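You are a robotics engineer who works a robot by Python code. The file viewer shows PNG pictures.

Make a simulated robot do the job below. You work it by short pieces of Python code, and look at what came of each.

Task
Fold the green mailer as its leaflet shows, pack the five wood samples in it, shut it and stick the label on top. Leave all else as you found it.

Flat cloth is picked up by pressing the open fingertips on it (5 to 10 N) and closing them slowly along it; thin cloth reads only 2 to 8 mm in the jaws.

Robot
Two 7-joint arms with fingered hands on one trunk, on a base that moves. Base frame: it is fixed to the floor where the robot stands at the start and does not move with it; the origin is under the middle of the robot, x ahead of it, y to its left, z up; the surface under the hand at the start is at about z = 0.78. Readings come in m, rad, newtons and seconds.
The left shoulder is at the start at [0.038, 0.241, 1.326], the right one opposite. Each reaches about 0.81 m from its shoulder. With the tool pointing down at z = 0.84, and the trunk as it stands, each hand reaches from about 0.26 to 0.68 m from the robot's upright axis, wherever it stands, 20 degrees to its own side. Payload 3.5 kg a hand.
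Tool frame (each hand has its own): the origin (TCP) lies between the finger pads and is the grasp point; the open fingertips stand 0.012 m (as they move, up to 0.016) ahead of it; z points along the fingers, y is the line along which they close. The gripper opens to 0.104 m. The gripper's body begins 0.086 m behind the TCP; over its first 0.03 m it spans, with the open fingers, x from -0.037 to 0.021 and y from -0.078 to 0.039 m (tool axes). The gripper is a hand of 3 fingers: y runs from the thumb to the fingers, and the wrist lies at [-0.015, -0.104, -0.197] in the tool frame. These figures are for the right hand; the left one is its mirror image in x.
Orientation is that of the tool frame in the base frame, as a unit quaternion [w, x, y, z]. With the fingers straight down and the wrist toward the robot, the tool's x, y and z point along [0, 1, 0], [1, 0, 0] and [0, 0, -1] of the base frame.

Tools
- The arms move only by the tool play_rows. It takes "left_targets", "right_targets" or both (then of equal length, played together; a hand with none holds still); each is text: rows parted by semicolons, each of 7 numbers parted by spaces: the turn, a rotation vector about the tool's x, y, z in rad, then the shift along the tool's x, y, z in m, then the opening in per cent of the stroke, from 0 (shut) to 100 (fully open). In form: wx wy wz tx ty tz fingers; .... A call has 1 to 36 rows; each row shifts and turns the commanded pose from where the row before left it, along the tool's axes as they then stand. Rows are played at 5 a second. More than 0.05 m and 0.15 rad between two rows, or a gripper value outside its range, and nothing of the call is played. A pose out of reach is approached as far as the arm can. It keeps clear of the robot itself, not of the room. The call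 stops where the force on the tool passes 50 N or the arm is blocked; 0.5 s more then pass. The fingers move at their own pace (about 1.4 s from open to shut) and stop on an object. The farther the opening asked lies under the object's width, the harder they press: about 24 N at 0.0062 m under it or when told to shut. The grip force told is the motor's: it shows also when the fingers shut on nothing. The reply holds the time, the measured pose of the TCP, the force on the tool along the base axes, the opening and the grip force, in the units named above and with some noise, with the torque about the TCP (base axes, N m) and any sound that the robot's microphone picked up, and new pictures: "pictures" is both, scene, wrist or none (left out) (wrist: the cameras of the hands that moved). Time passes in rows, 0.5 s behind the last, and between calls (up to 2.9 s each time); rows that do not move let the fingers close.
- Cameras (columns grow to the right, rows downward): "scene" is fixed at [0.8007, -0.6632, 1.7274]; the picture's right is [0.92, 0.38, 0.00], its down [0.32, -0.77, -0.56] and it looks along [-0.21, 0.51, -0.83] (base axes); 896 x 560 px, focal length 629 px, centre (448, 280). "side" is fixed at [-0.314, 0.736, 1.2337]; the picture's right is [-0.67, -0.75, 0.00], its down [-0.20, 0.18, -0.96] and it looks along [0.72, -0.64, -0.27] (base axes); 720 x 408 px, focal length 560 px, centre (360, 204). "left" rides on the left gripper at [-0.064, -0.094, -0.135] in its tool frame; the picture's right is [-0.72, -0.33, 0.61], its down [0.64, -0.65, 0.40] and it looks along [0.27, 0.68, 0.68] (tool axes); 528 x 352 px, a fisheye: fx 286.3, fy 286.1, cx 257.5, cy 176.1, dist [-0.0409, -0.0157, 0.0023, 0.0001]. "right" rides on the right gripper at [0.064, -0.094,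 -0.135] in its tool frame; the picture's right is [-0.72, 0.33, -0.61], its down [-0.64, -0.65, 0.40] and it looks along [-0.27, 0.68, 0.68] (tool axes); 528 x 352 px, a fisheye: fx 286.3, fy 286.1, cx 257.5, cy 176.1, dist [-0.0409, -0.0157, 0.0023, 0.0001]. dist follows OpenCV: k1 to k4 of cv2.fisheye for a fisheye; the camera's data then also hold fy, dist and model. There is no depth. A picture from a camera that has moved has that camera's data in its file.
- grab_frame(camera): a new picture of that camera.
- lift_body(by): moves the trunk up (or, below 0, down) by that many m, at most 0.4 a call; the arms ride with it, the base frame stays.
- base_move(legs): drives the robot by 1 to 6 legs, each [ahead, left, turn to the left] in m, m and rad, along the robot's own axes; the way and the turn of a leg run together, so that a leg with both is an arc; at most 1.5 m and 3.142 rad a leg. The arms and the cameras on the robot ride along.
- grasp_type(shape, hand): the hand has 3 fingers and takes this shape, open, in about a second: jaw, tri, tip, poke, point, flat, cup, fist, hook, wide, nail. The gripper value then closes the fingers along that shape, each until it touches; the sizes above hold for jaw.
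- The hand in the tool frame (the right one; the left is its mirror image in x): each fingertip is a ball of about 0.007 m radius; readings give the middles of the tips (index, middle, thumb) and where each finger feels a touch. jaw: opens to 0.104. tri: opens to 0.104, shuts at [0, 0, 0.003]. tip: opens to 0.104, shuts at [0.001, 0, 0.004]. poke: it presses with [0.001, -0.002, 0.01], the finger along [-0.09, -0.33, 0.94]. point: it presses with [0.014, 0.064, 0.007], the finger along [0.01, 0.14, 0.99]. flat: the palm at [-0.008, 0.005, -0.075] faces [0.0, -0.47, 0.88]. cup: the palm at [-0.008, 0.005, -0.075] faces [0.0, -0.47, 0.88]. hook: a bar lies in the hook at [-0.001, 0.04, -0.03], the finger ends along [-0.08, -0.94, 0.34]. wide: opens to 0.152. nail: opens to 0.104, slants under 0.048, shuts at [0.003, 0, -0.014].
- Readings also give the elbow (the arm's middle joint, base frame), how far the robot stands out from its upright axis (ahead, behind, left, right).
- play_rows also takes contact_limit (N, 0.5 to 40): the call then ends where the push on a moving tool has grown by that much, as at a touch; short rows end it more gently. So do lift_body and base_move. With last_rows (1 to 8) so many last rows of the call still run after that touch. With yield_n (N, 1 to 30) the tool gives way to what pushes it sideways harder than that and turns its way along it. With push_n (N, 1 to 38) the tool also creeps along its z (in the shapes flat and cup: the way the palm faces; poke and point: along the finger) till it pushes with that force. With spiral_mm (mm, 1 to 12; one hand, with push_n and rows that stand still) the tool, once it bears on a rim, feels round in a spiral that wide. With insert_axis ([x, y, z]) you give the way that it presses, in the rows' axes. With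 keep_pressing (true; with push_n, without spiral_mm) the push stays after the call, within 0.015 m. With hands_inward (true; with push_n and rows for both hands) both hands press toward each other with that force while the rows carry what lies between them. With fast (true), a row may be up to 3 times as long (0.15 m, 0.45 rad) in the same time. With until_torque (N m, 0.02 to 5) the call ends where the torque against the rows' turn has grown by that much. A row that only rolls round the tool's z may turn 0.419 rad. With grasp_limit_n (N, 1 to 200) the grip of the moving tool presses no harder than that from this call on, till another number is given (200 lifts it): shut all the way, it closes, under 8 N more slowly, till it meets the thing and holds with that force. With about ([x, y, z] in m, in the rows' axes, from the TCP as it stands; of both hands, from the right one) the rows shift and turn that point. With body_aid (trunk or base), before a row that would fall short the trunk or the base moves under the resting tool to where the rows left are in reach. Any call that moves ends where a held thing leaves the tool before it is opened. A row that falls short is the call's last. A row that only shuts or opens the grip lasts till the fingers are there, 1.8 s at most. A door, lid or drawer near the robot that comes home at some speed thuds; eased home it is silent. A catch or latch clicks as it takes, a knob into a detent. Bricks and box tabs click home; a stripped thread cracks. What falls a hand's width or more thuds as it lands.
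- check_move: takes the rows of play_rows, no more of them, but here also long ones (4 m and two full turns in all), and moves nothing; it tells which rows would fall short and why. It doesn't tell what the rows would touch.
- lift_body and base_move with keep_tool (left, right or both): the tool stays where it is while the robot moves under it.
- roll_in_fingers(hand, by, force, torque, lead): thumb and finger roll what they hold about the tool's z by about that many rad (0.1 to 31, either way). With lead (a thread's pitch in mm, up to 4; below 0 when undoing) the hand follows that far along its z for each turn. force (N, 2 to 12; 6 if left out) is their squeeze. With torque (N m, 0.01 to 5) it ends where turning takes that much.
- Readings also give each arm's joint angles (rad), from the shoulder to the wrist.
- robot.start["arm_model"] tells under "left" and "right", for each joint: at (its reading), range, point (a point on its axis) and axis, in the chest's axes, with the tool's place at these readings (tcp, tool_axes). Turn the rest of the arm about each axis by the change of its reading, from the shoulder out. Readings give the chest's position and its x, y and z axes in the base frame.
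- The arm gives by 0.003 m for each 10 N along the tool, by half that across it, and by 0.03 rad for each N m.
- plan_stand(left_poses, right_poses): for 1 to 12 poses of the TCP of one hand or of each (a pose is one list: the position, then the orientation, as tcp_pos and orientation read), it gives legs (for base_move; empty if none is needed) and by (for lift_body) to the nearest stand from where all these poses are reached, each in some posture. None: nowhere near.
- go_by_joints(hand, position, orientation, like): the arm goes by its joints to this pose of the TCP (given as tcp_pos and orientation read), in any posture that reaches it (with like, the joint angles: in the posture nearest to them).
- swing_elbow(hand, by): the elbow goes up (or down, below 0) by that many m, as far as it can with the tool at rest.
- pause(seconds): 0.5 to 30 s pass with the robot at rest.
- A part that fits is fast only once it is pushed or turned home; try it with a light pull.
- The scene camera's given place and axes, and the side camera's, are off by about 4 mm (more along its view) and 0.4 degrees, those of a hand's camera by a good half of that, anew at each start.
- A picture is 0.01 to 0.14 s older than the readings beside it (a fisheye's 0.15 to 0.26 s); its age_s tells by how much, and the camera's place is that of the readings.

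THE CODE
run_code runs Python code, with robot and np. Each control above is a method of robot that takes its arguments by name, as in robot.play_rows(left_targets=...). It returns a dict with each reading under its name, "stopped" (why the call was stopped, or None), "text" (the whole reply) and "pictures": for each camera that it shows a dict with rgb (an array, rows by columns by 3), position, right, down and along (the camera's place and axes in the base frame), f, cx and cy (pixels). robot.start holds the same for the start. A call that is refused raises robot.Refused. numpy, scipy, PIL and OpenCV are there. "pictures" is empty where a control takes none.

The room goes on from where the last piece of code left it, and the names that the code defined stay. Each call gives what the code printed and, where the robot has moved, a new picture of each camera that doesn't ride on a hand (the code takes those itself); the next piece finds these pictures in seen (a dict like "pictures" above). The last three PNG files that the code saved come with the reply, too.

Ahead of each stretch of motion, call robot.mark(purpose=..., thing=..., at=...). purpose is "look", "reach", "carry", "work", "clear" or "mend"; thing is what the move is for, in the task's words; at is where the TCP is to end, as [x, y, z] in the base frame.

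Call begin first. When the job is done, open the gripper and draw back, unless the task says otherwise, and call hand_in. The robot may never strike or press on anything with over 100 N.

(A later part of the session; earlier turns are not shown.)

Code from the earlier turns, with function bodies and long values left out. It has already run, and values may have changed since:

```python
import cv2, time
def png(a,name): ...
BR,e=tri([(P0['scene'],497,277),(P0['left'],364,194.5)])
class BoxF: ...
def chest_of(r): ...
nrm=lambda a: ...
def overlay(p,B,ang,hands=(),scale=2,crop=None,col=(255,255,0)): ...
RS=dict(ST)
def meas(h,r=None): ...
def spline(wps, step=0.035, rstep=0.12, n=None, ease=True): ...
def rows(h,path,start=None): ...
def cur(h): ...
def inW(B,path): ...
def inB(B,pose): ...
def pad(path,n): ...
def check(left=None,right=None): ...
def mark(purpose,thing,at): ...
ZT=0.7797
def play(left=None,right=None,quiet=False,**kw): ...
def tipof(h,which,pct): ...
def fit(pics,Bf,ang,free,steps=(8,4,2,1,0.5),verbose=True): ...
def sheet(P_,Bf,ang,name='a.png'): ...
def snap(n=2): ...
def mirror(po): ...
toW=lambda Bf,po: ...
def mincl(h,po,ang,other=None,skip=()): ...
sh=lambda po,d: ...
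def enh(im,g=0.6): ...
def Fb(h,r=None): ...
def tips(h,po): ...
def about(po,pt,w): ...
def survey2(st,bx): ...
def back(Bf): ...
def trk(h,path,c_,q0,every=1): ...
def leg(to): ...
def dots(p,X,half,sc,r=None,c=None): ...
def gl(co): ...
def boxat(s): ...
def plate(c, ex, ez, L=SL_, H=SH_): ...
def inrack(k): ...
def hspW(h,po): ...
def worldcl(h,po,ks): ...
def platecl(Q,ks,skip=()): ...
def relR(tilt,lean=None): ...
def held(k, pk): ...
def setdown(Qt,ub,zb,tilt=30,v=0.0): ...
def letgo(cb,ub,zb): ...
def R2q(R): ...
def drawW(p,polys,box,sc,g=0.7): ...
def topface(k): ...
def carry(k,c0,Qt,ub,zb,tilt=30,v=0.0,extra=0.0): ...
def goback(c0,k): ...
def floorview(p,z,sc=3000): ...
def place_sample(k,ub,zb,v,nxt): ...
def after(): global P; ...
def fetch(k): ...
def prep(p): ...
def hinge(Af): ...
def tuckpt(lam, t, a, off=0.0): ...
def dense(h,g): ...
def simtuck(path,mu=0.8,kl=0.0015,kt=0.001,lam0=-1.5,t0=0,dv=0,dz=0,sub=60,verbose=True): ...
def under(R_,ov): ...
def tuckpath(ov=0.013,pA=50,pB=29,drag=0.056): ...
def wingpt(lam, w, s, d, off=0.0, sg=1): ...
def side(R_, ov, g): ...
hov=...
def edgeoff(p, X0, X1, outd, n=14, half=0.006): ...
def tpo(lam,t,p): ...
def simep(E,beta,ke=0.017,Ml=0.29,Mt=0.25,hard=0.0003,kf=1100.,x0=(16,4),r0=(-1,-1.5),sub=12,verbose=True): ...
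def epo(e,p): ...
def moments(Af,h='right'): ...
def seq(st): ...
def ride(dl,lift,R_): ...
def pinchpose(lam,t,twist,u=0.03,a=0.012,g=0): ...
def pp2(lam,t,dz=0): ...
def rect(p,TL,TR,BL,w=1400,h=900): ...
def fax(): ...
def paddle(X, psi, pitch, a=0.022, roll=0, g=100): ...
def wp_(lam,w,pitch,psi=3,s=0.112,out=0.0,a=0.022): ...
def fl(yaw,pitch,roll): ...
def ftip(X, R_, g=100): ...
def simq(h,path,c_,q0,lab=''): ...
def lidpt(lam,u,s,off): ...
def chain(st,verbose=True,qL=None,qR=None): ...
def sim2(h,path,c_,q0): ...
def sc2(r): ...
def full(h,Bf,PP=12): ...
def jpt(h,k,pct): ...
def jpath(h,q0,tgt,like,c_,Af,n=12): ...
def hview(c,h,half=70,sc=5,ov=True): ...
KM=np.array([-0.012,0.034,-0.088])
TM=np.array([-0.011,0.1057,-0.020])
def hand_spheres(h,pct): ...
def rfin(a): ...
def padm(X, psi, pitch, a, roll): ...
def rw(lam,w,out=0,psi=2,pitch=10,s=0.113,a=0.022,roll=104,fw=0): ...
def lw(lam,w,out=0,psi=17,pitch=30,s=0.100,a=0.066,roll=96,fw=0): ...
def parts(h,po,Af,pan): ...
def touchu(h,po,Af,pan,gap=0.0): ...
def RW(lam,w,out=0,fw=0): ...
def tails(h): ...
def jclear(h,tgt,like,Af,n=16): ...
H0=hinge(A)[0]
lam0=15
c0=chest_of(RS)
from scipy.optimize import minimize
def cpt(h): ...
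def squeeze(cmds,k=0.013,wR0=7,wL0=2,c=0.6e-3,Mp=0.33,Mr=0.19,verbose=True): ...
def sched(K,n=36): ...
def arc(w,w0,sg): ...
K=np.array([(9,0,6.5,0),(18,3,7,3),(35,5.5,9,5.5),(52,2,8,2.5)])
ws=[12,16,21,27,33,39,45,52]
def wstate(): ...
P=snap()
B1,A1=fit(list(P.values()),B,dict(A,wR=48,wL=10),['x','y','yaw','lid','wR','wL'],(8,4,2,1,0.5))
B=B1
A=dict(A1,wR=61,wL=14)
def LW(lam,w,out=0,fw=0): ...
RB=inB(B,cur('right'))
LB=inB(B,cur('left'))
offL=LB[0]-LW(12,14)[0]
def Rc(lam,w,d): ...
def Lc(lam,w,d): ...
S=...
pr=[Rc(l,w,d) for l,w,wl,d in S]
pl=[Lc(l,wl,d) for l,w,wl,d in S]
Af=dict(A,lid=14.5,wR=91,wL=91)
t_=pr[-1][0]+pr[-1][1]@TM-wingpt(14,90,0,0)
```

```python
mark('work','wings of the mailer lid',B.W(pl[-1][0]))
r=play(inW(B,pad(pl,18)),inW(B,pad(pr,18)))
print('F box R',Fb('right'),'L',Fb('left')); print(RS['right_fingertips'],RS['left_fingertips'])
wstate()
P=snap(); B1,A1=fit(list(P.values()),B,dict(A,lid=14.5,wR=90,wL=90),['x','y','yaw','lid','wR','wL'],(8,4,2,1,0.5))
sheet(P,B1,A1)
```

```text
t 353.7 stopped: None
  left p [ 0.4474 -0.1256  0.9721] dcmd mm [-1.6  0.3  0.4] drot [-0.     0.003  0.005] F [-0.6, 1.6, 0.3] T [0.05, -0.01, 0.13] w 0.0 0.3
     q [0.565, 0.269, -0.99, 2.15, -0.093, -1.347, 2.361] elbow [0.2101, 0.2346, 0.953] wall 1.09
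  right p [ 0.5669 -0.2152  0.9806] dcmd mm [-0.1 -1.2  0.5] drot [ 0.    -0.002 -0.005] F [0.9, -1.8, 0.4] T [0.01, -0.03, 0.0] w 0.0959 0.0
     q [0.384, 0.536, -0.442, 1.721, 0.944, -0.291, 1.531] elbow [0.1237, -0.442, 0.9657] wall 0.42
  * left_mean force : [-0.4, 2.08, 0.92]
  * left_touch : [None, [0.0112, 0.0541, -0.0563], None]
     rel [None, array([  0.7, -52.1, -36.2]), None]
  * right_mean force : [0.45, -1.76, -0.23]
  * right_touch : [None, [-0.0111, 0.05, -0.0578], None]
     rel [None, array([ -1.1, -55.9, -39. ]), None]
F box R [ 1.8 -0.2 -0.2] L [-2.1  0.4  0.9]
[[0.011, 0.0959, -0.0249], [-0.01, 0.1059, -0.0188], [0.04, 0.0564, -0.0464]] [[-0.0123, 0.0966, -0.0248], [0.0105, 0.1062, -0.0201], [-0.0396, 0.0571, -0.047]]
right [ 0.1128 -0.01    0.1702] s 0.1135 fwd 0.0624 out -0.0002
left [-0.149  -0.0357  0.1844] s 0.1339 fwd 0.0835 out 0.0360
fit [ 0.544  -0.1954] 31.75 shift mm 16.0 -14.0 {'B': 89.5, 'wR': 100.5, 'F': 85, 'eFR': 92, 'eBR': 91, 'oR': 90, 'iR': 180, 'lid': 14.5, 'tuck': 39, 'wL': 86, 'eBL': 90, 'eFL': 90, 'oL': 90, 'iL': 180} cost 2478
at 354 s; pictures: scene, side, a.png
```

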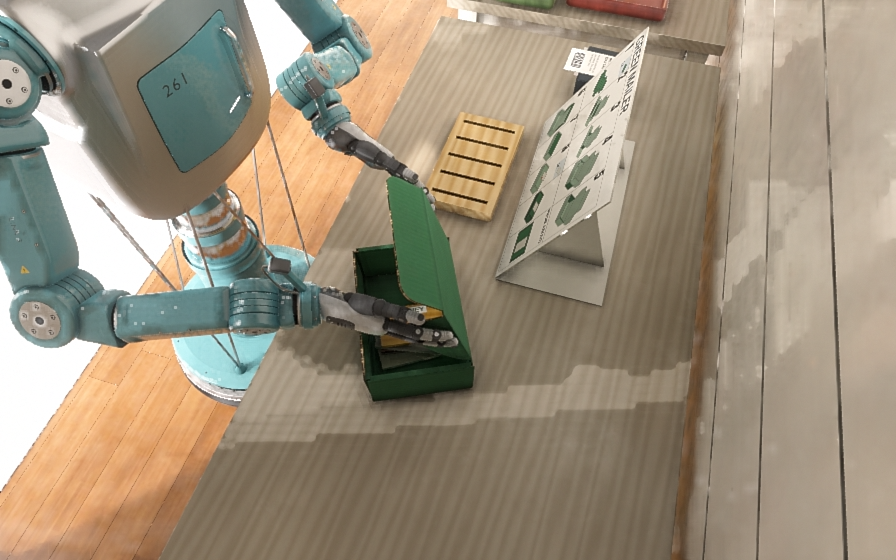

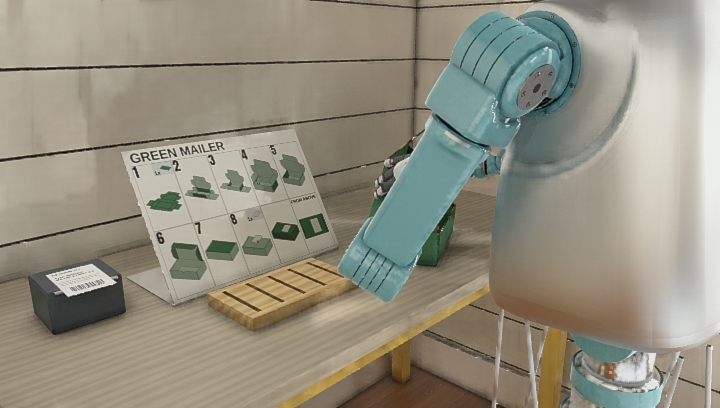

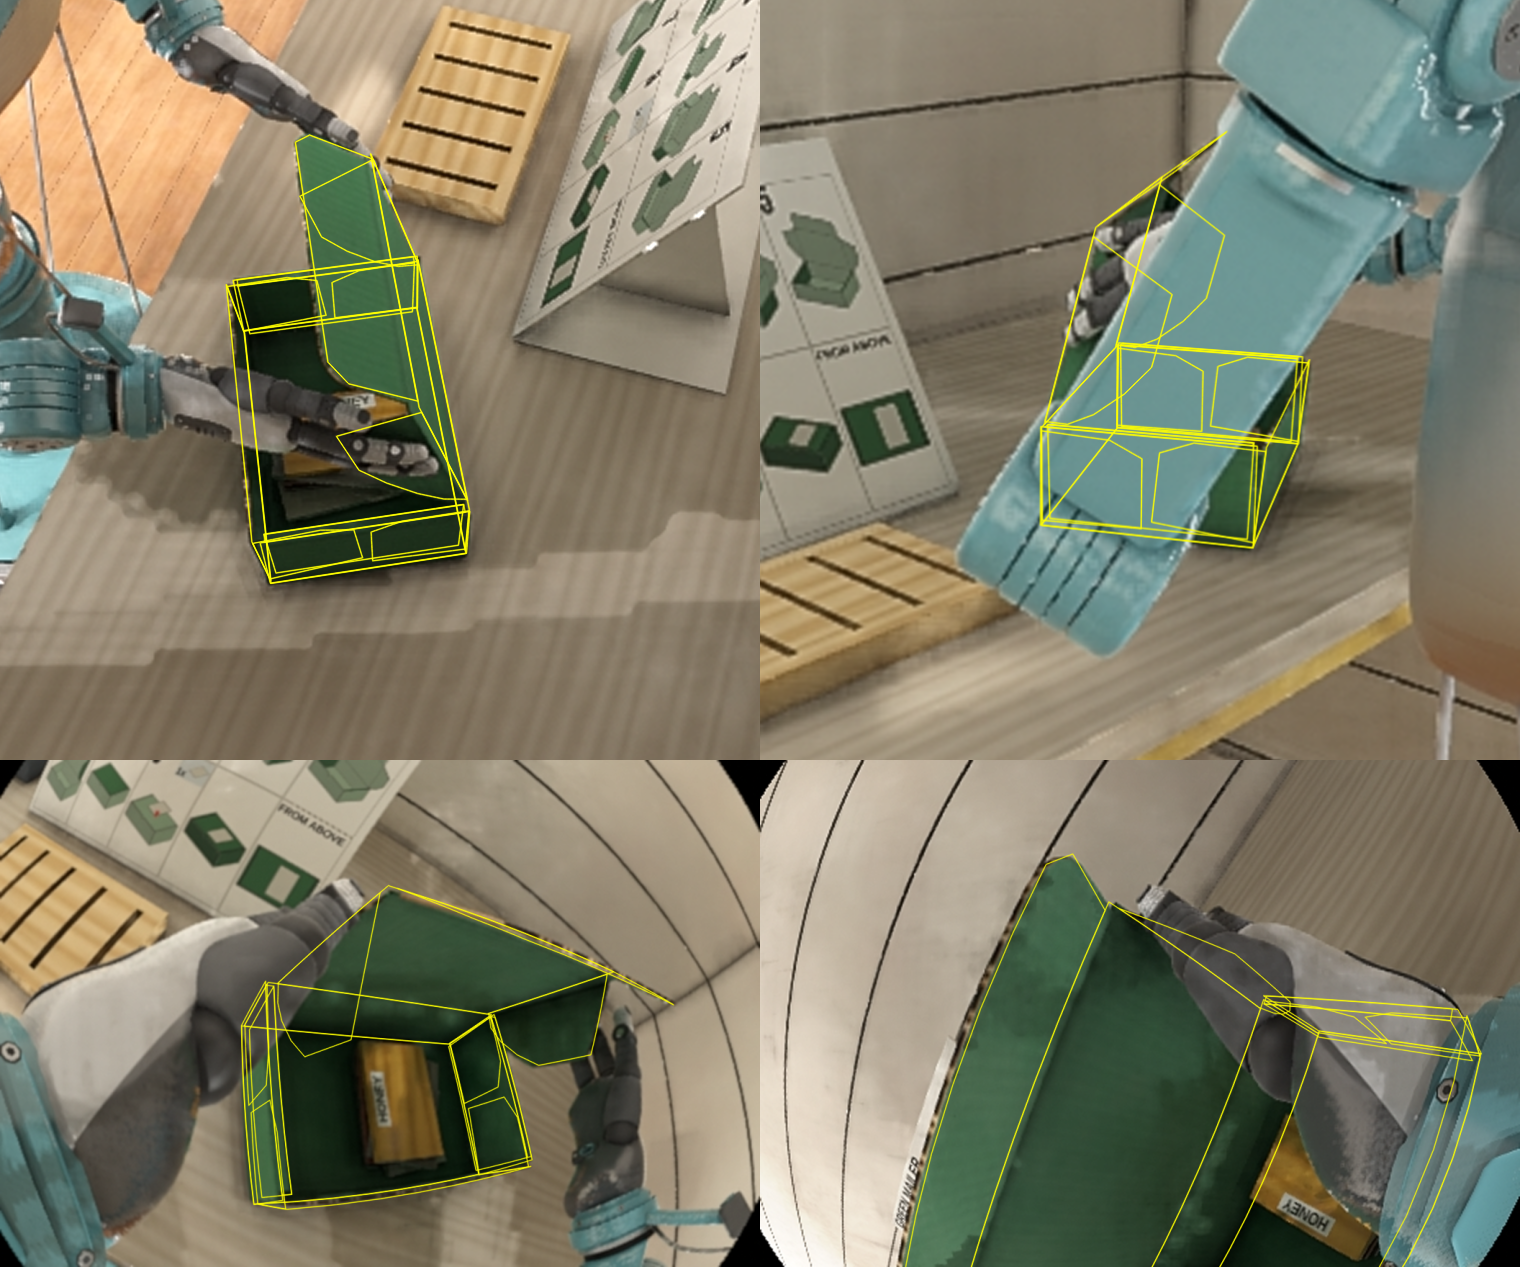

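```python
Bold=B; B=B1; lam0=14
wstate()
B2,A2=fit(list(P.values()),B,dict(A1,wL=65),['x','y','yaw','lid','wR','wL','tuck'],(4,2,1,0.5))
B=B2; A=A2; lam0=A['lid']+A['B']-90; wstate()
for h,pan in(('right','wR'),('left','wL')):
    po=inB(B,(*meas(h),100))
    for w in(50,55,60,65,70) if h=='left' else (95,100,105): print(h,w,parts(h,po,dict(A,**{pan:w}),pan))
    print(mincl(h,po,A,skip=(pan,)), 'tips',tips(h,po))
png(np.concatenate([hov('scene',(300,140,520,420),4,(),A),enh(cv2.resize(P['scene']['rgb'][140:420,300:520],None,fx=4,fy=4,interpolation=cv2.INTER_CUBIC),0.7)],1),'a.png')
png(np.concatenate([hov('left',(60,40,500,330),3,(),A),hov('right',(60,40,500,330),3,(),A)]),'b.png')
```

```text
right [ 0.0958 -0.0142  0.1702] s 0.1134 fwd 0.0684 out -0.0172
left [-0.1661  0.0096  0.1844] s 0.1215 fwd 0.0419 out 0.0531
fit [ 0.5454 -0.1939] 30.95 shift mm -0.5 2.0 {'B': 89.5, 'wR': 105.5, 'F': 85, 'eFR': 92, 'eBR': 91, 'oR': 90, 'iR': 180, 'lid': 16.5, 'tuck': 35, 'wL': 65, 'eBL': 90, 'eFL': 90, 'oL': 90, 'iL': 180} cost 1899
right [ 0.0965 -0.0148  0.1702] s 0.1159 fwd 0.0651 out -0.0165
left [-0.1657  0.0053  0.1844] s 0.1240 fwd 0.0418 out 0.0527
right 95 mid1 -11 mid2 -9 mid3 -5 idx -8 th 12 palm 21
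right 100 mid1 -6 mid2 -4 mid3 -2 idx -4 th 12 palm 21
right 105 mid1 -0 mid2 0 mid3 0 idx 1 th 13 palm 23
mid3-lid 3 th3-tuck 18 mid3-bR 70 tips [array([0.1213, 0.0398, 0.1795]), array([0.1195, 0.0469, 0.1561]), array([0.1111, 0.0036, 0.2185])]
left 50 mid1 9 mid2 4 mid3 1 idx 1 th 11 palm 34
left 55 mid1 13 mid2 8 mid3 3 idx 3 th 12 palm 37
left 60 mid1 18 mid2 11 mid3 5 idx 4 th 12 palm 42
left 65 mid1 22 mid2 13 mid3 6 idx 4 th 13 palm 46
left 70 mid1 26 mid2 16 mid3 8 idx 5 th 14 palm 51
idx3-lid 8 th3-tuck 21 mid3-bL 66 tips [array([-0.1286,  0.0475,  0.1756]), array([-0.1332,  0.0482,  0.1515]), array([-0.1355,  0.024 ,  0.2239])]
at 354 s; pictures: a.png, b.png
```

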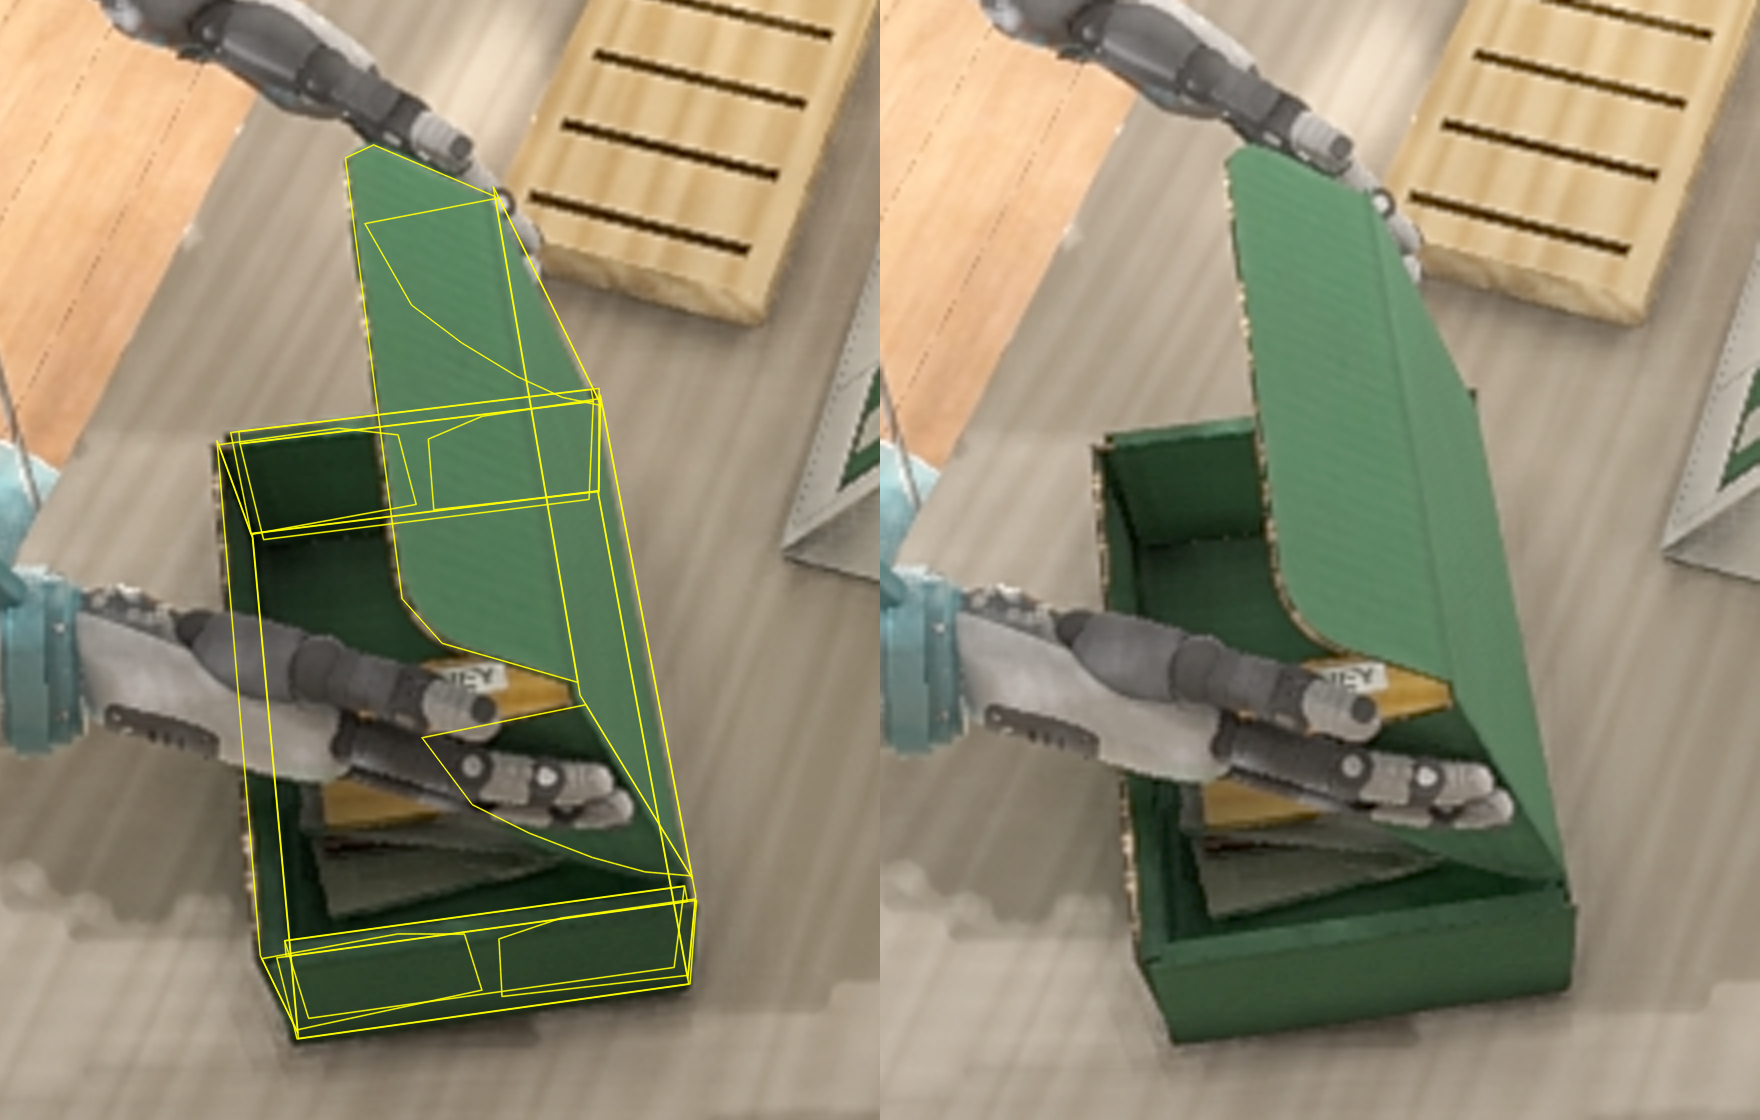

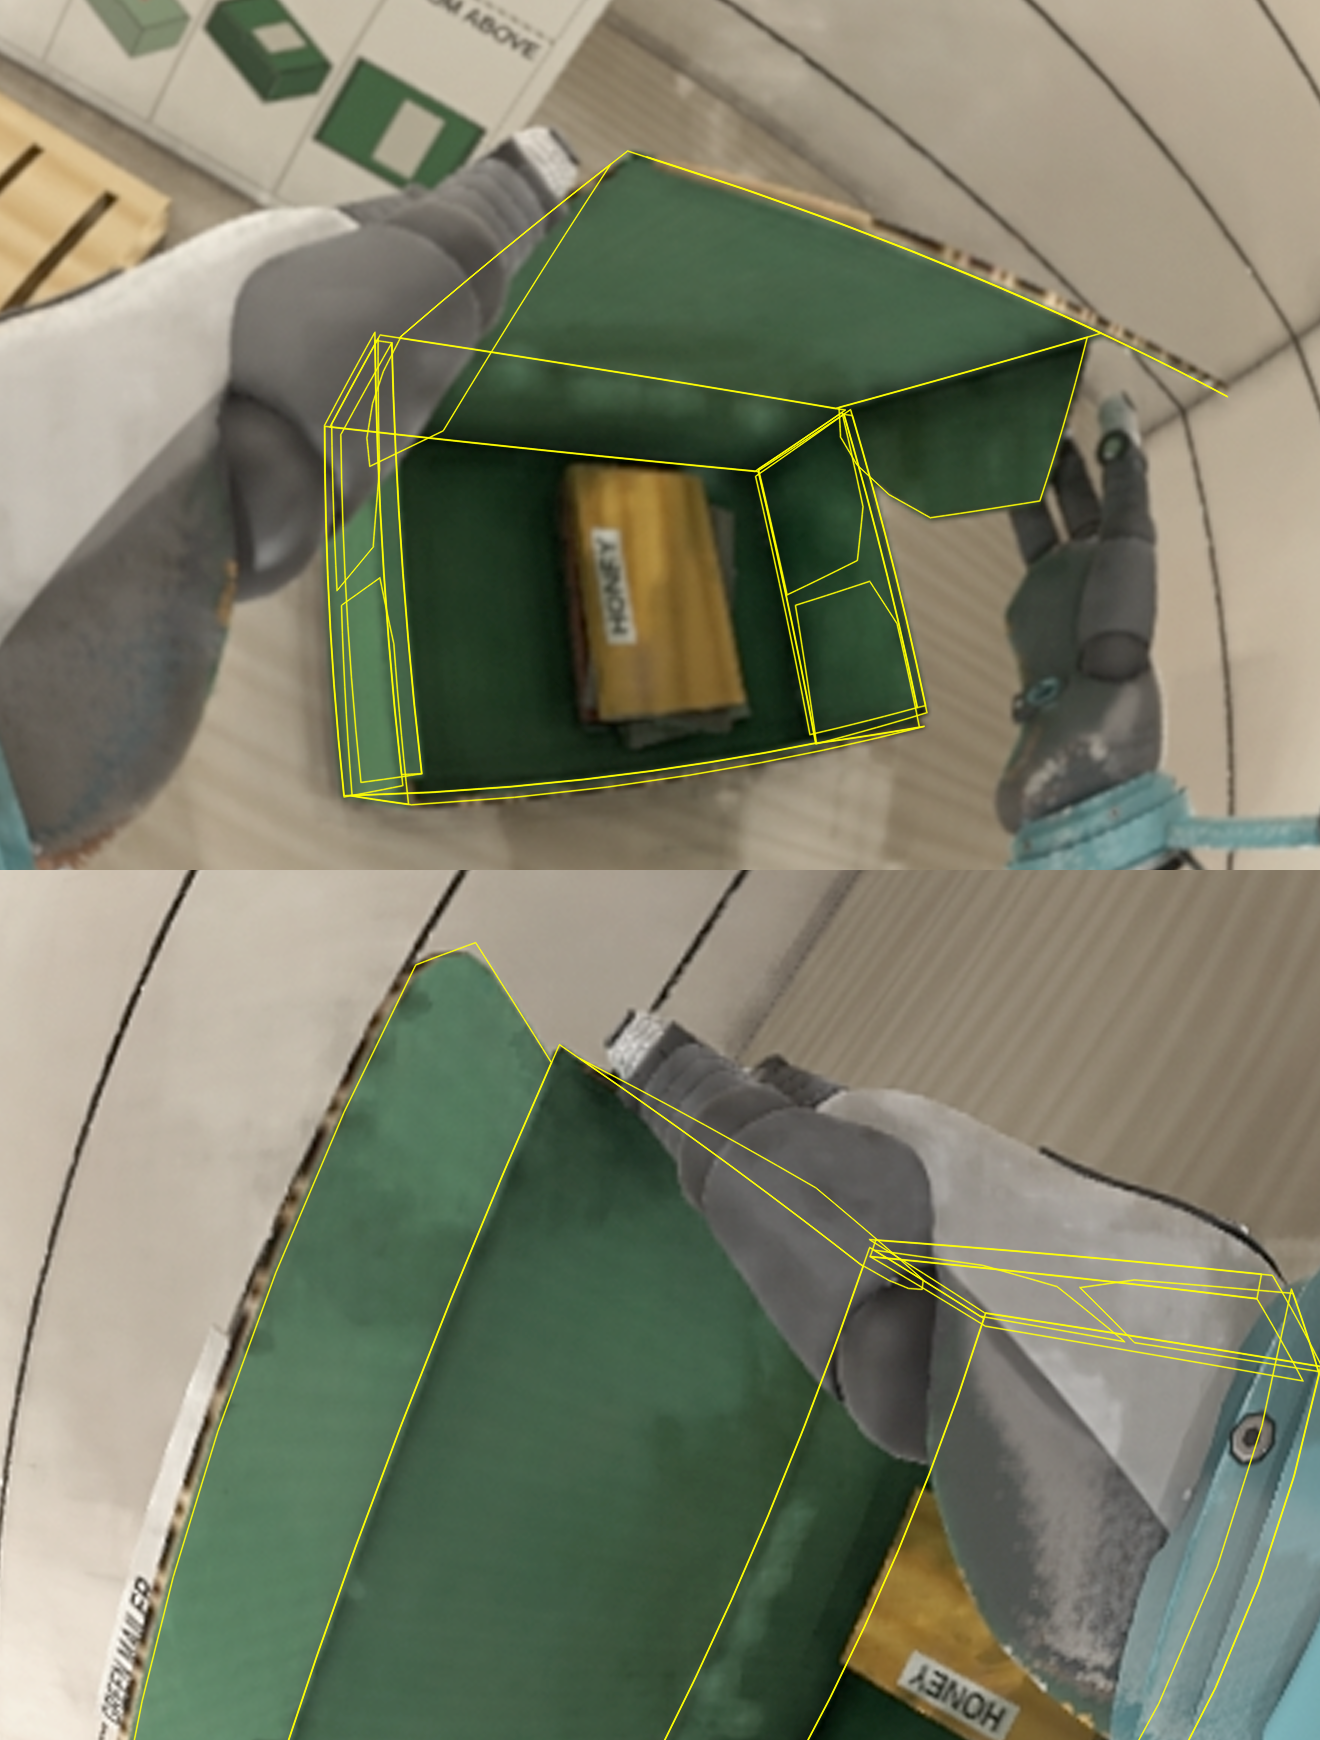

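```python
B=BoxF(0.5447,-0.1946,31.2,ZT); A=dict(A,lid=16,wR=104,wL=39,tuck=38); lam0=15.5; wstate()
c0=chest_of(RS); LB=inB(B,cur('left')); RB=inB(B,cur('right'))
def fdir(h,po):
    f=po[1]@(fax()[0]); return np.degrees(np.arctan2(f[0],f[1])).round(1),np.degrees(-np.arcsin(f[2])).round(1)
print(fdir('left',LB),fdir('right',RB))
aL=0.036; ax0=LB[0]+LB[1]@((KM+aL*nrm(TM-KM))*[-1,1,1]); print(ax0)
def Lori(psi,pit,roll): return mirror((np.zeros(3),fl(-psi,pit,roll),100))[1]
def Lax(X,psi,pit,roll,a=aL): R_=Lori(psi,pit,roll); return (np.array(X)-R_@((KM+a*nrm(TM-KM))*[-1,1,1]),R_,100)
for psi in(30,22,15,8):
    for pit,ro in((12,92),(22,92),(32,92),(22,80)):
        pa=inW(B,spline([LB,Lax(ax0,psi,pit,ro)])); q,r_=sim2('left',pa,c0,RS['left_joint angles'])
        t=robot.check_move(left_targets=rows('left',pa))['text'].split('\n')[0][:110]
        print(psi,pit,ro,q.round(2),r_[:3].round(3),t)
```

```text
right [ 0.0963 -0.0143  0.1702] s 0.1152 fwd 0.0655 out -0.0167
left [-0.1659  0.007   0.1844] s 0.1232 fwd 0.0412 out 0.0529
(np.float64(46.9), np.float64(32.0)) (np.float64(11.6), np.float64(10.0))
[-0.171   0.015   0.1841]
30 12 92 [ 0.42  0.13 -1.08  1.93 -0.84 -1.21  2.72] [0.    0.283 0.005] every row is in reach
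30 22 92 [ 0.48  0.11 -1.05  1.99 -0.6  -1.36  2.61] [0.    0.383 0.015] every row is in reach
30 32 92 [ 0.54  0.07 -0.99  2.01 -0.39 -1.51  2.55] [0.    0.384 0.028] every row is in reach
30 22 80 [ 0.53  0.14 -1.11  1.99 -0.55 -1.41  2.47] [0.    0.386 0.024] every row is in reach
22 12 92 [ 0.45  0.04 -1.1   1.84 -0.92 -1.33  2.78] [0.    0.224 0.002] every row is in reach
22 22 92 [ 0.49  0.02 -1.06  1.9  -0.71 -1.46  2.68] [0.    0.322 0.01 ] every row is in reach
22 32 92 [ 0.55 -0.01 -1.    1.92 -0.5  -1.58  2.62] [0.    0.385 0.022] every row is in reach
22 22 80 [ 0.55  0.05 -1.11  1.9  -0.64 -1.51  2.53] [0.    0.387 0.021] every row is in reach
15 12 92 [ 0.48 -0.03 -1.1   1.74 -0.98 -1.44  2.83] [0.    0.174 0.001] every row is in reach
15 22 92 [ 0.51 -0.06 -1.06  1.8  -0.78 -1.54  2.74] [0.    0.262 0.008] every row is in reach
15 32 92 [ 0.56 -0.08 -0.99  1.84 -0.59 -1.64  2.68] [0.    0.319 0.017] every row is in reach
15 22 80 [ 0.56 -0.02 -1.11  1.8  -0.71 -1.59  2.59] [0.    0.379 0.018] every row is in reach
8 12 92 [ 0.51 -0.11 -1.1   1.63 -1.03 -1.53  2.88] [ 0.     0.122 -0.001] every row is in reach
8 22 92 [ 0.54 -0.13 -1.05  1.7  -0.85 -1.61  2.8 ] [0.    0.202 0.005] every row is in reach
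8 32 92 [ 0.58 -0.15 -0.98  1.74 -0.66 -1.7   2.74] [0.    0.252 0.014] every row is in reach
8 22 80 [ 0.59 -0.1  -1.1   1.7  -0.76 -1.67  2.65] [0.    0.305 0.016] every row is in reach
at 354 s; pictures: scene, side
```

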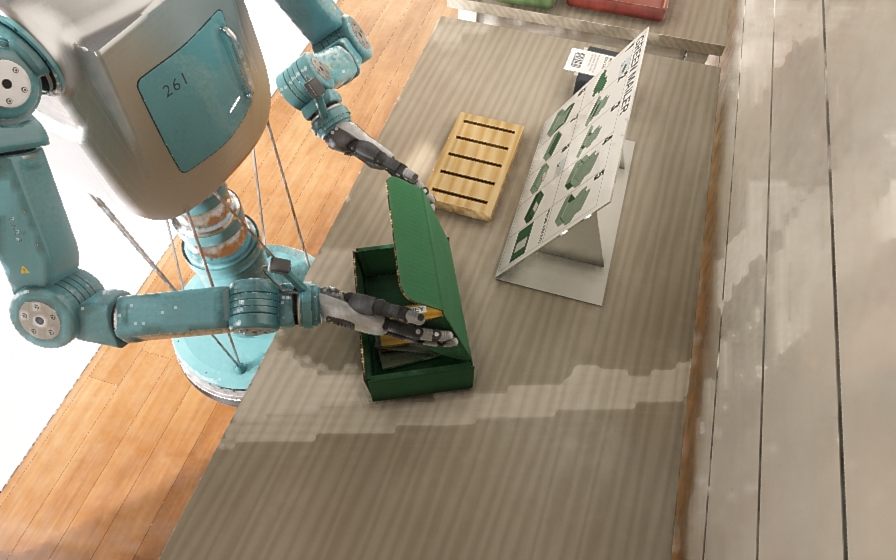

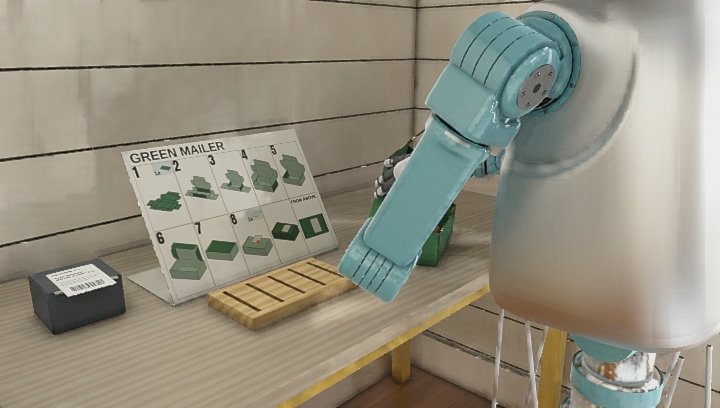

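```python
def wingtouch(psi,pit,ro,w,s,a=aL,lam=None):
    lam=lam0 if lam is None else lam
    nw=np.array([-np.cos(np.radians(psi)),np.sin(np.radians(psi)),0]); po=Lax(wingpt(lam,w,s,0.066,0.0,-1)+rfin(a)*nw,psi,pit,ro,a)
    return touchu('left',po,dict(A,lid=lam+0.5,wL=w),'wL')
print('now vs model',LB[0]-wingtouch(46.9,32,88,39,0.1225)[0], parts('left',inB(B,(*meas('left'),100)),A,'wL'))
off0=LB[0]-wingtouch(46.9,32,88,39,0.1225)[0]
Ks=[(46.9,32,88,39,0.1225,1),(34,27,92,39,0.1215,0.8),(22,23,96,40,0.120,0.6),(12,20,100,45,0.118,0.4),(9,19,102,58,0.116,0.2),(9,18,104,70,0.115,0.1),(9,18,105,80,0.115,0)]
Lk=[sh(wingtouch(*k[:5]),off0*k[5]+(1-k[5])*np.array([0.0025,0,0])) for k in Ks]
for k,po in zip(Ks,Lk):
    Af=dict(A,wL=k[3]); print(k[:4],parts('left',po,Af,'wL'),'|',mincl('left',po,Af,RB,skip=('wL',)))
e_=wingpt(lam0,0,1,0)-wingpt(lam0,0,0,0); c_R=wingpt(lam0,0,0.08,0)
RE=sh(about(RB,c_R,e_*np.radians(8)),[-0.0005,0,0]); print(fdir('right',RE),parts('right',RE,dict(A,wR=96),'wR'))
pl=spline(Lk,n=16); pr=[RB]*8+spline([RB,RE],n=8)
simq('left',inW(B,pl),c0,RS['left_joint angles']); simq('right',inW(B,pr),c0,RS['right_joint angles']); check(inW(B,pl),inW(B,pr))
def sd(h,po,lam,w):
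    sg=1 if h=='right' else -1; o=wingpt(lam,w,0,0,0,sg); out=[]
    for k in('mid','idx'):
        t_=po[0]+po[1]@tipof(h,k,100)-o; out.append('%s s %.3f d %.3f'%(k,t_@(wingpt(lam,w,1,0,0,sg)-o),t_@(wingpt(lam,w,0,1,0,sg)-o)))
    return ' '.join(out)
print(sd('left',pl[-1],lam0,80),'|',sd('right',RE,lam0,96))
```

```text
now vs model [0.0047 0.0008 0.0007] mid1 -2 mid2 -2 mid3 -2 idx -1 th 9 palm 28
(46.9, 32, 88, 39) mid1 -2 mid2 -2 mid3 -2 idx -1 th 8 palm 26 | idx3-lid 6 th3-tuck 19 mid3-bL 66
(34, 27, 92, 39) mid1 -3 mid2 -0 mid3 4 idx 3 th 14 palm 24 | idx3-lid 16 th3-tuck 25 mid3-bL 70
(22, 23, 96, 40) mid1 -3 mid2 1 mid3 11 idx 6 th 21 palm 23 | mid3-lid 28 th3-tuck 35 mid3-bL 75
(12, 20, 100, 45) mid1 -3 mid2 2 mid3 14 idx 7 th 24 palm 23 | mid3-lid 34 th3-tuck 40 mid3-bL 77
(9, 19, 102, 58) mid1 -3 mid2 1 mid3 10 idx 5 th 20 palm 23 | mid3-lid 26 th3-tuck 34 mid3-bL 71
(9, 18, 104, 70) mid1 -3 mid2 -0 mid3 4 idx 3 th 15 palm 23 | mid3-lid 15 th3-tuck 27 mid3-bL 67
(9, 18, 105, 80) mid1 -2 mid2 -2 mid3 -1 idx 1 th 12 palm 23 | mid3-lid 7 th3-tuck 21 mid3-bL 65
(np.float64(4.3), np.float64(9.7)) mid1 -3 mid2 -2 mid3 -2 idx -2 th 11 palm 21
    n 16 err 0.002 marg 0.01 body -0.08 wall 0.91 dq 0.17 |q6| 1.28 [ 0.31 -0.39 -0.86  1.49 -1.27 -1.28  2.99] elb z 0.95
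    n 16 err 0.000 marg 0.80 body 0.17 wall 0.33 dq 0.30 |q6| 0.07 [ 0.92  0.91 -1.27  1.63  1.3   0.17  1.63] elb z 1.07
left hand would fall short: row 15, 16 (row 15: the arm would meet the robot's body; short by 0.012 m and 0.035 rad; the last pose is in reach with the trunk moved by 0.05 m; with body_aid the robot looks for a place from which the rows are in reach)
left fingertips at the last pose, as now bent (base frame): [[0.517, -0.063, 0.956], [0.522, -0.065, 0.931], [0.489, -0.078, 0.998]]
right fingertips at the last pose, as now bent (base frame): [[0.644, -0.276, 0.959], [0.649, -0.27, 0.936], [0.607, -0.29, 0.997]]
mid s 0.081 d 0.013 idx s 0.105 d 0.010 | mid s 0.084 d 0.008 idx s 0.109 d 0.008
at 354 s; pictures: scene, side
```

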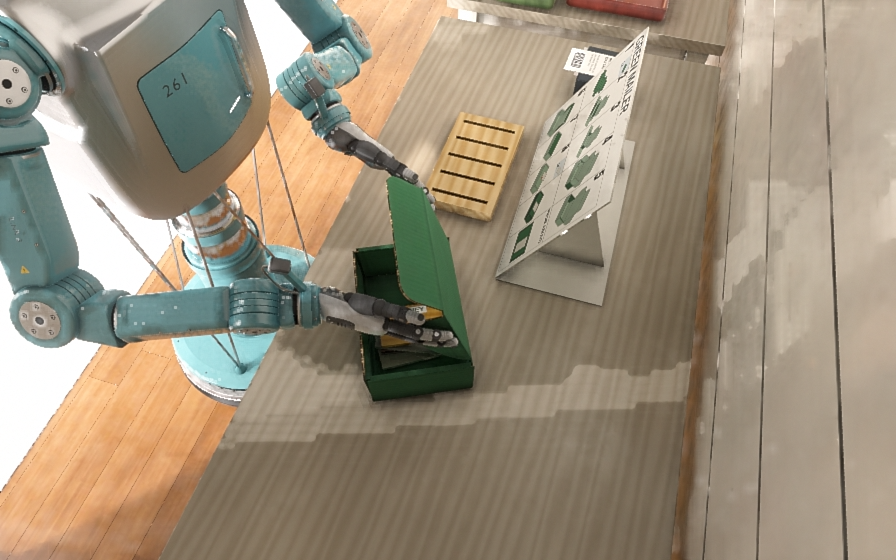

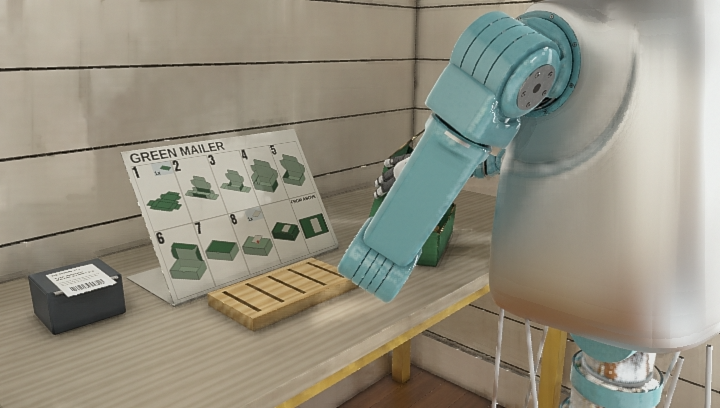

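```python
Ks=[(46.9,32,88,39,0.1225,1),(36,28,91,39,0.1215,0.8),(25,25,94,40,0.1205,0.6),(19,23,97,47,0.119,0.4),(18,22,99,59,0.117,0.2),(18,22,100,70,0.116,0)]
Lk=[sh(wingtouch(*k[:5]),off0*k[5]+(1-k[5])*np.array([0.003,0,0])) for k in Ks]
for k,po in zip(Ks,Lk):
    Af=dict(A,wL=k[3]); print(k[:4],parts('left',po,Af,'wL'),'|',mincl('left',po,Af,RB,skip=('wL',)))
pl=spline(Lk,n=12); print(sd('left',pl[-1],lam0,70))
q1=simq('left',inW(B,pl),c0,RS['left_joint angles'])
def turnrows(Bf,Lp,Rp,B2,dL,dR,n,lam=None):
    # both hands ride with the box from Bf to B2; each also turns about its crease by dL, dR (deg, + folds the wing further)
    lam=lam0 if lam is None else lam; e_=wingpt(lam,0,1,0)-wingpt(lam,0,0,0); oL=[];oR=[]
    for t in np.linspace(0,1,n+1)[1:]:
        t=t-0.3*np.sin(2*np.pi*t)/(2*np.pi); o=Bf.o+(B2.o-Bf.o)*t; Bk=BoxF(o[0],o[1],Bf.deg+(B2.deg-Bf.deg)*t,ZT)
        oL.append(toW(Bk,about(Lp,wingpt(lam,0,0.08,0,0,-1),e_*np.radians(dL*t)))); oR.append(toW(Bk,about(Rp,wingpt(lam,0,0.08,0),-e_*np.radians(dR*t))))
    return oL,oR
for tgt in [(0.53,-0.18,3),(0.53,-0.17,-3),(0.525,-0.15,0)]:
    Bt=BoxF(*tgt,ZT); oL,oR=turnrows(B,pl[-1],RB,Bt,21,-12,10); print(tgt,fdir('left',inB(Bt,oL[-1])),fdir('right',inB(Bt,oR[-1])),'corner gap %.3f'%np.linalg.norm((Bt.W([-0.124,0.081,0])-BR)[:2]))
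    simq('left',oL,c0,q1); simq('right',oR,c0,RS['right_joint angles'])
    print(robot.check_move(left_targets=rows('left',inW(B,pl)+oL),right_targets=rows('right',inW(B,[RB]*12)+oR))['text'].split('\n')[0])
```

```text
(46.9, 32, 88, 39) mid1 -2 mid2 -2 mid3 -2 idx -1 th 8 palm 26 | idx3-lid 6 th3-tuck 19 mid3-bL 66
(36, 28, 91, 39) mid1 -3 mid2 -1 mid3 3 idx 2 th 12 palm 24 | idx3-lid 14 th3-tuck 23 mid3-bL 69
(25, 25, 94, 40) mid1 -3 mid2 1 mid3 9 idx 5 th 18 palm 23 | mid3-lid 25 th3-tuck 31 mid3-bL 73
(19, 23, 97, 47) mid1 -3 mid2 1 mid3 9 idx 5 th 18 palm 23 | mid3-lid 25 th3-tuck 32 mid3-bL 72
(18, 22, 99, 59) mid1 -3 mid2 -1 mid3 4 idx 2 th 13 palm 23 | mid3-lid 16 th3-tuck 26 mid3-bL 66
(18, 22, 100, 70) mid1 -3 mid2 -2 mid3 -2 idx -0 th 8 palm 23 | idx3-lid 7 th3-tuck 20 mid3-bL 63
mid s 0.078 d 0.015 idx s 0.102 d 0.010
    n 12 err 0.000 marg 0.11 body -0.01 wall 0.97 dq 0.08 |q6| 1.35 [ 0.49 -0.13 -1.07  1.71 -0.85 -1.46  2.89] elb z 0.94
(0.53, -0.18, 3) (np.float64(-0.1), np.float64(21.1)) (np.float64(0.6), np.float64(9.7)) corner gap 0.034
    n 10 err 0.000 marg 0.10 body -0.01 wall 0.97 dq 0.03 |q6| 1.24 [ 0.53  0.01 -1.    1.77 -0.67 -1.24  2.9 ] elb z 0.94
    n 10 err 0.000 marg 0.49 body 0.05 wall 0.43 dq 0.08 |q6| 0.32 [ 0.05  0.09 -0.13  2.    0.31 -0.49  1.61] elb z 0.91
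every row is in reach
(0.53, -0.17, -3) (np.float64(-0.1), np.float64(21.1)) (np.float64(0.6), np.float64(9.7)) corner gap 0.021
    n 10 err 0.000 marg 0.12 body -0.01 wall 0.97 dq 0.04 |q6| 1.14 [ 0.54  0.11 -0.97  1.83 -0.54 -1.14  2.85] elb z 0.94
    n 10 err 0.000 marg 0.30 body -0.00 wall 0.43 dq 0.10 |q6| 0.33 [ 0.   -0.1  -0.1   2.03  0.12 -0.49  1.6 ] elb z 0.91
every row is in reach
(0.525, -0.15, 0) (np.float64(-0.1), np.float64(21.1)) (np.float64(0.6), np.float64(9.7)) corner gap 0.039
    n 10 err 0.000 marg 0.12 body -0.01 wall 0.98 dq 0.04 |q6| 1.19 [ 0.51  0.13 -0.97  1.89 -0.58 -1.19  2.86] elb z 0.94
    n 10 err 0.000 marg 0.32 body -0.00 wall 0.43 dq 0.10 |q6| 0.33 [ 0.01 -0.08 -0.14  2.02  0.14 -0.49  1.59] elb z 0.91
every row is in reach
at 354 s; pictures: scene, side
```

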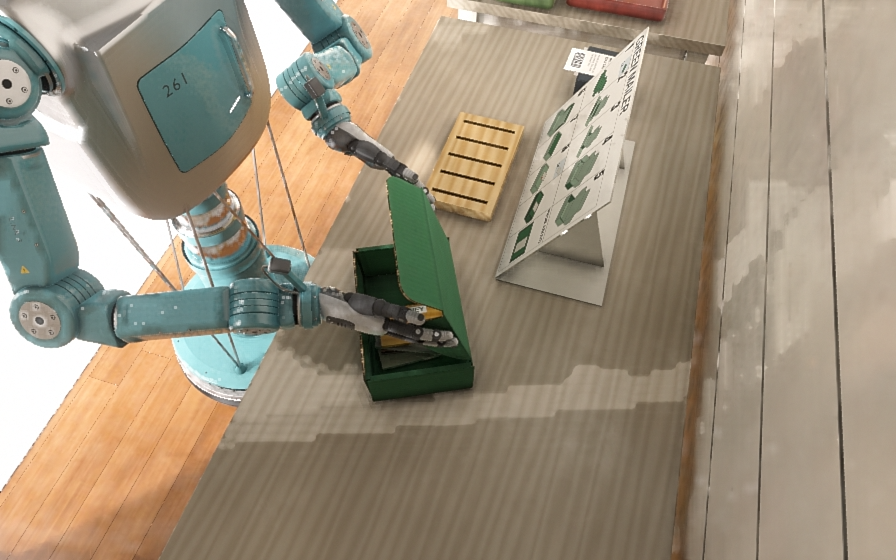

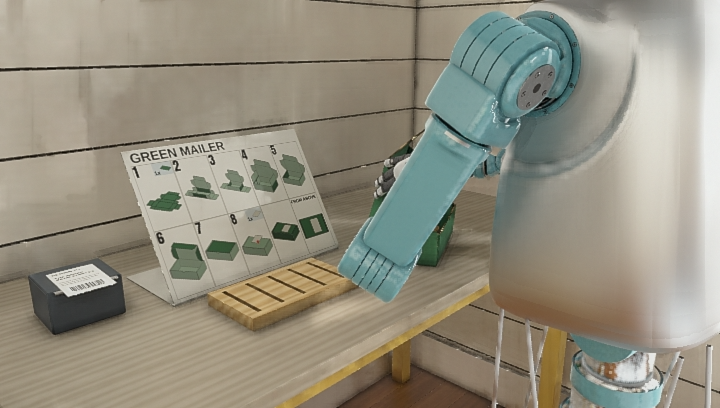

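```python
mark('mend','left wing of the mailer lid',B.W(pl[-1][0]))
r=play(inW(B,pad(pl,14)),inW(B,[RB]*14))
print('F box R',Fb('right'),'L',Fb('left')); print(RS['right_fingertips'],RS['left_fingertips'])
P=snap(); B1,A1=fit(list(P.values()),B,dict(A,wL=70),['x','y','yaw','lid','wR','tuck'],(4,2,1,0.5))
Bk_=B; B=B1; wstate(); B=Bk_
png(np.concatenate([overlay(P['scene'],B1,A1,(),4,(300,140,520,420)),enh(cv2.resize(P['scene']['rgb'][140:420,300:520],None,fx=4,fy=4,interpolation=cv2.INTER_CUBIC),0.7)],1),'a.png')
png(np.concatenate([enh(overlay(P[c],B1,A1,(),3,(60,40,500,330)),0.8) for c in('left','right')]),'b.png')
```

```text
t 357.2 stopped: None
  left p [ 0.491  -0.1547  0.9783] dcmd mm [-0.6  0.8  1.8] drot [0.003 0.001 0.002] F [-1.9, 1.7, 2.9] T [0.19, 0.14, 0.04] w 0.0 0.0
     q [0.56, -0.099, -1.141, 1.709, -0.785, -1.527, 2.946] elbow [0.1961, 0.1229, 0.9477] wall 0.98
  right p [ 0.5676 -0.2155  0.9801] dcmd mm [ 0.6 -1.5  0. ] drot [ 0.    -0.002 -0.007] F [1.8, -3.2, -0.6] T [-0.06, -0.01, -0.07] w 0.0002 0.1
     q [0.384, 0.534, -0.44, 1.721, 0.941, -0.291, 1.532] elbow [0.1237, -0.442, 0.9657] wall 0.42
  * left_mean force : [-1.93, 2.56, 2.13]
  * left_touch : [None, [0.0131, 0.0378, -0.0673], None]
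     rel [None, array([  1.5, -67.1, -48.7]), None]
  * right_mean force : [0.95, -1.95, -0.59]
  * right_touch : [[0.0085, 0.0555, -0.0494], [-0.0127, 0.1036, -0.0155], None]
     rel [array([ -3.1, -40.7, -25.7]), array([-1.5, -2.3,  5.3]), None]
F box R [ 2.2 -0.2 -0.6] L [-3.2 -0.3  2.1]
[[0.0116, 0.0962, -0.0237], [-0.0112, 0.1059, -0.0208], [0.04, 0.0564, -0.0464]] [[-0.0115, 0.0965, -0.0249], [0.0116, 0.1049, -0.0186], [-0.0396, 0.0571, -0.047]]
fit [ 0.5438 -0.2071] 35.8 shift mm 10.25 -7.25 {'B': 89.5, 'wR': 113.5, 'F': 85, 'eFR': 92, 'eBR': 91, 'oR': 90, 'iR': 180, 'lid': 16, 'tuck': 37, 'wL': 70, 'eBL': 90, 'eFL': 90, 'oL': 90, 'iL': 180} cost 1639
right [ 0.0924 -0.0021  0.1872] s 0.1284 fwd 0.0493 out -0.0206
right [0.1096 0.0486 0.1549] s 0.0837 fwd 0.0090 out -0.0034
left [-0.1498 -0.0094  0.1816] s 0.1250 fwd 0.0577 out 0.0368
at 357 s; pictures: scene, side, a.png, b.png
```

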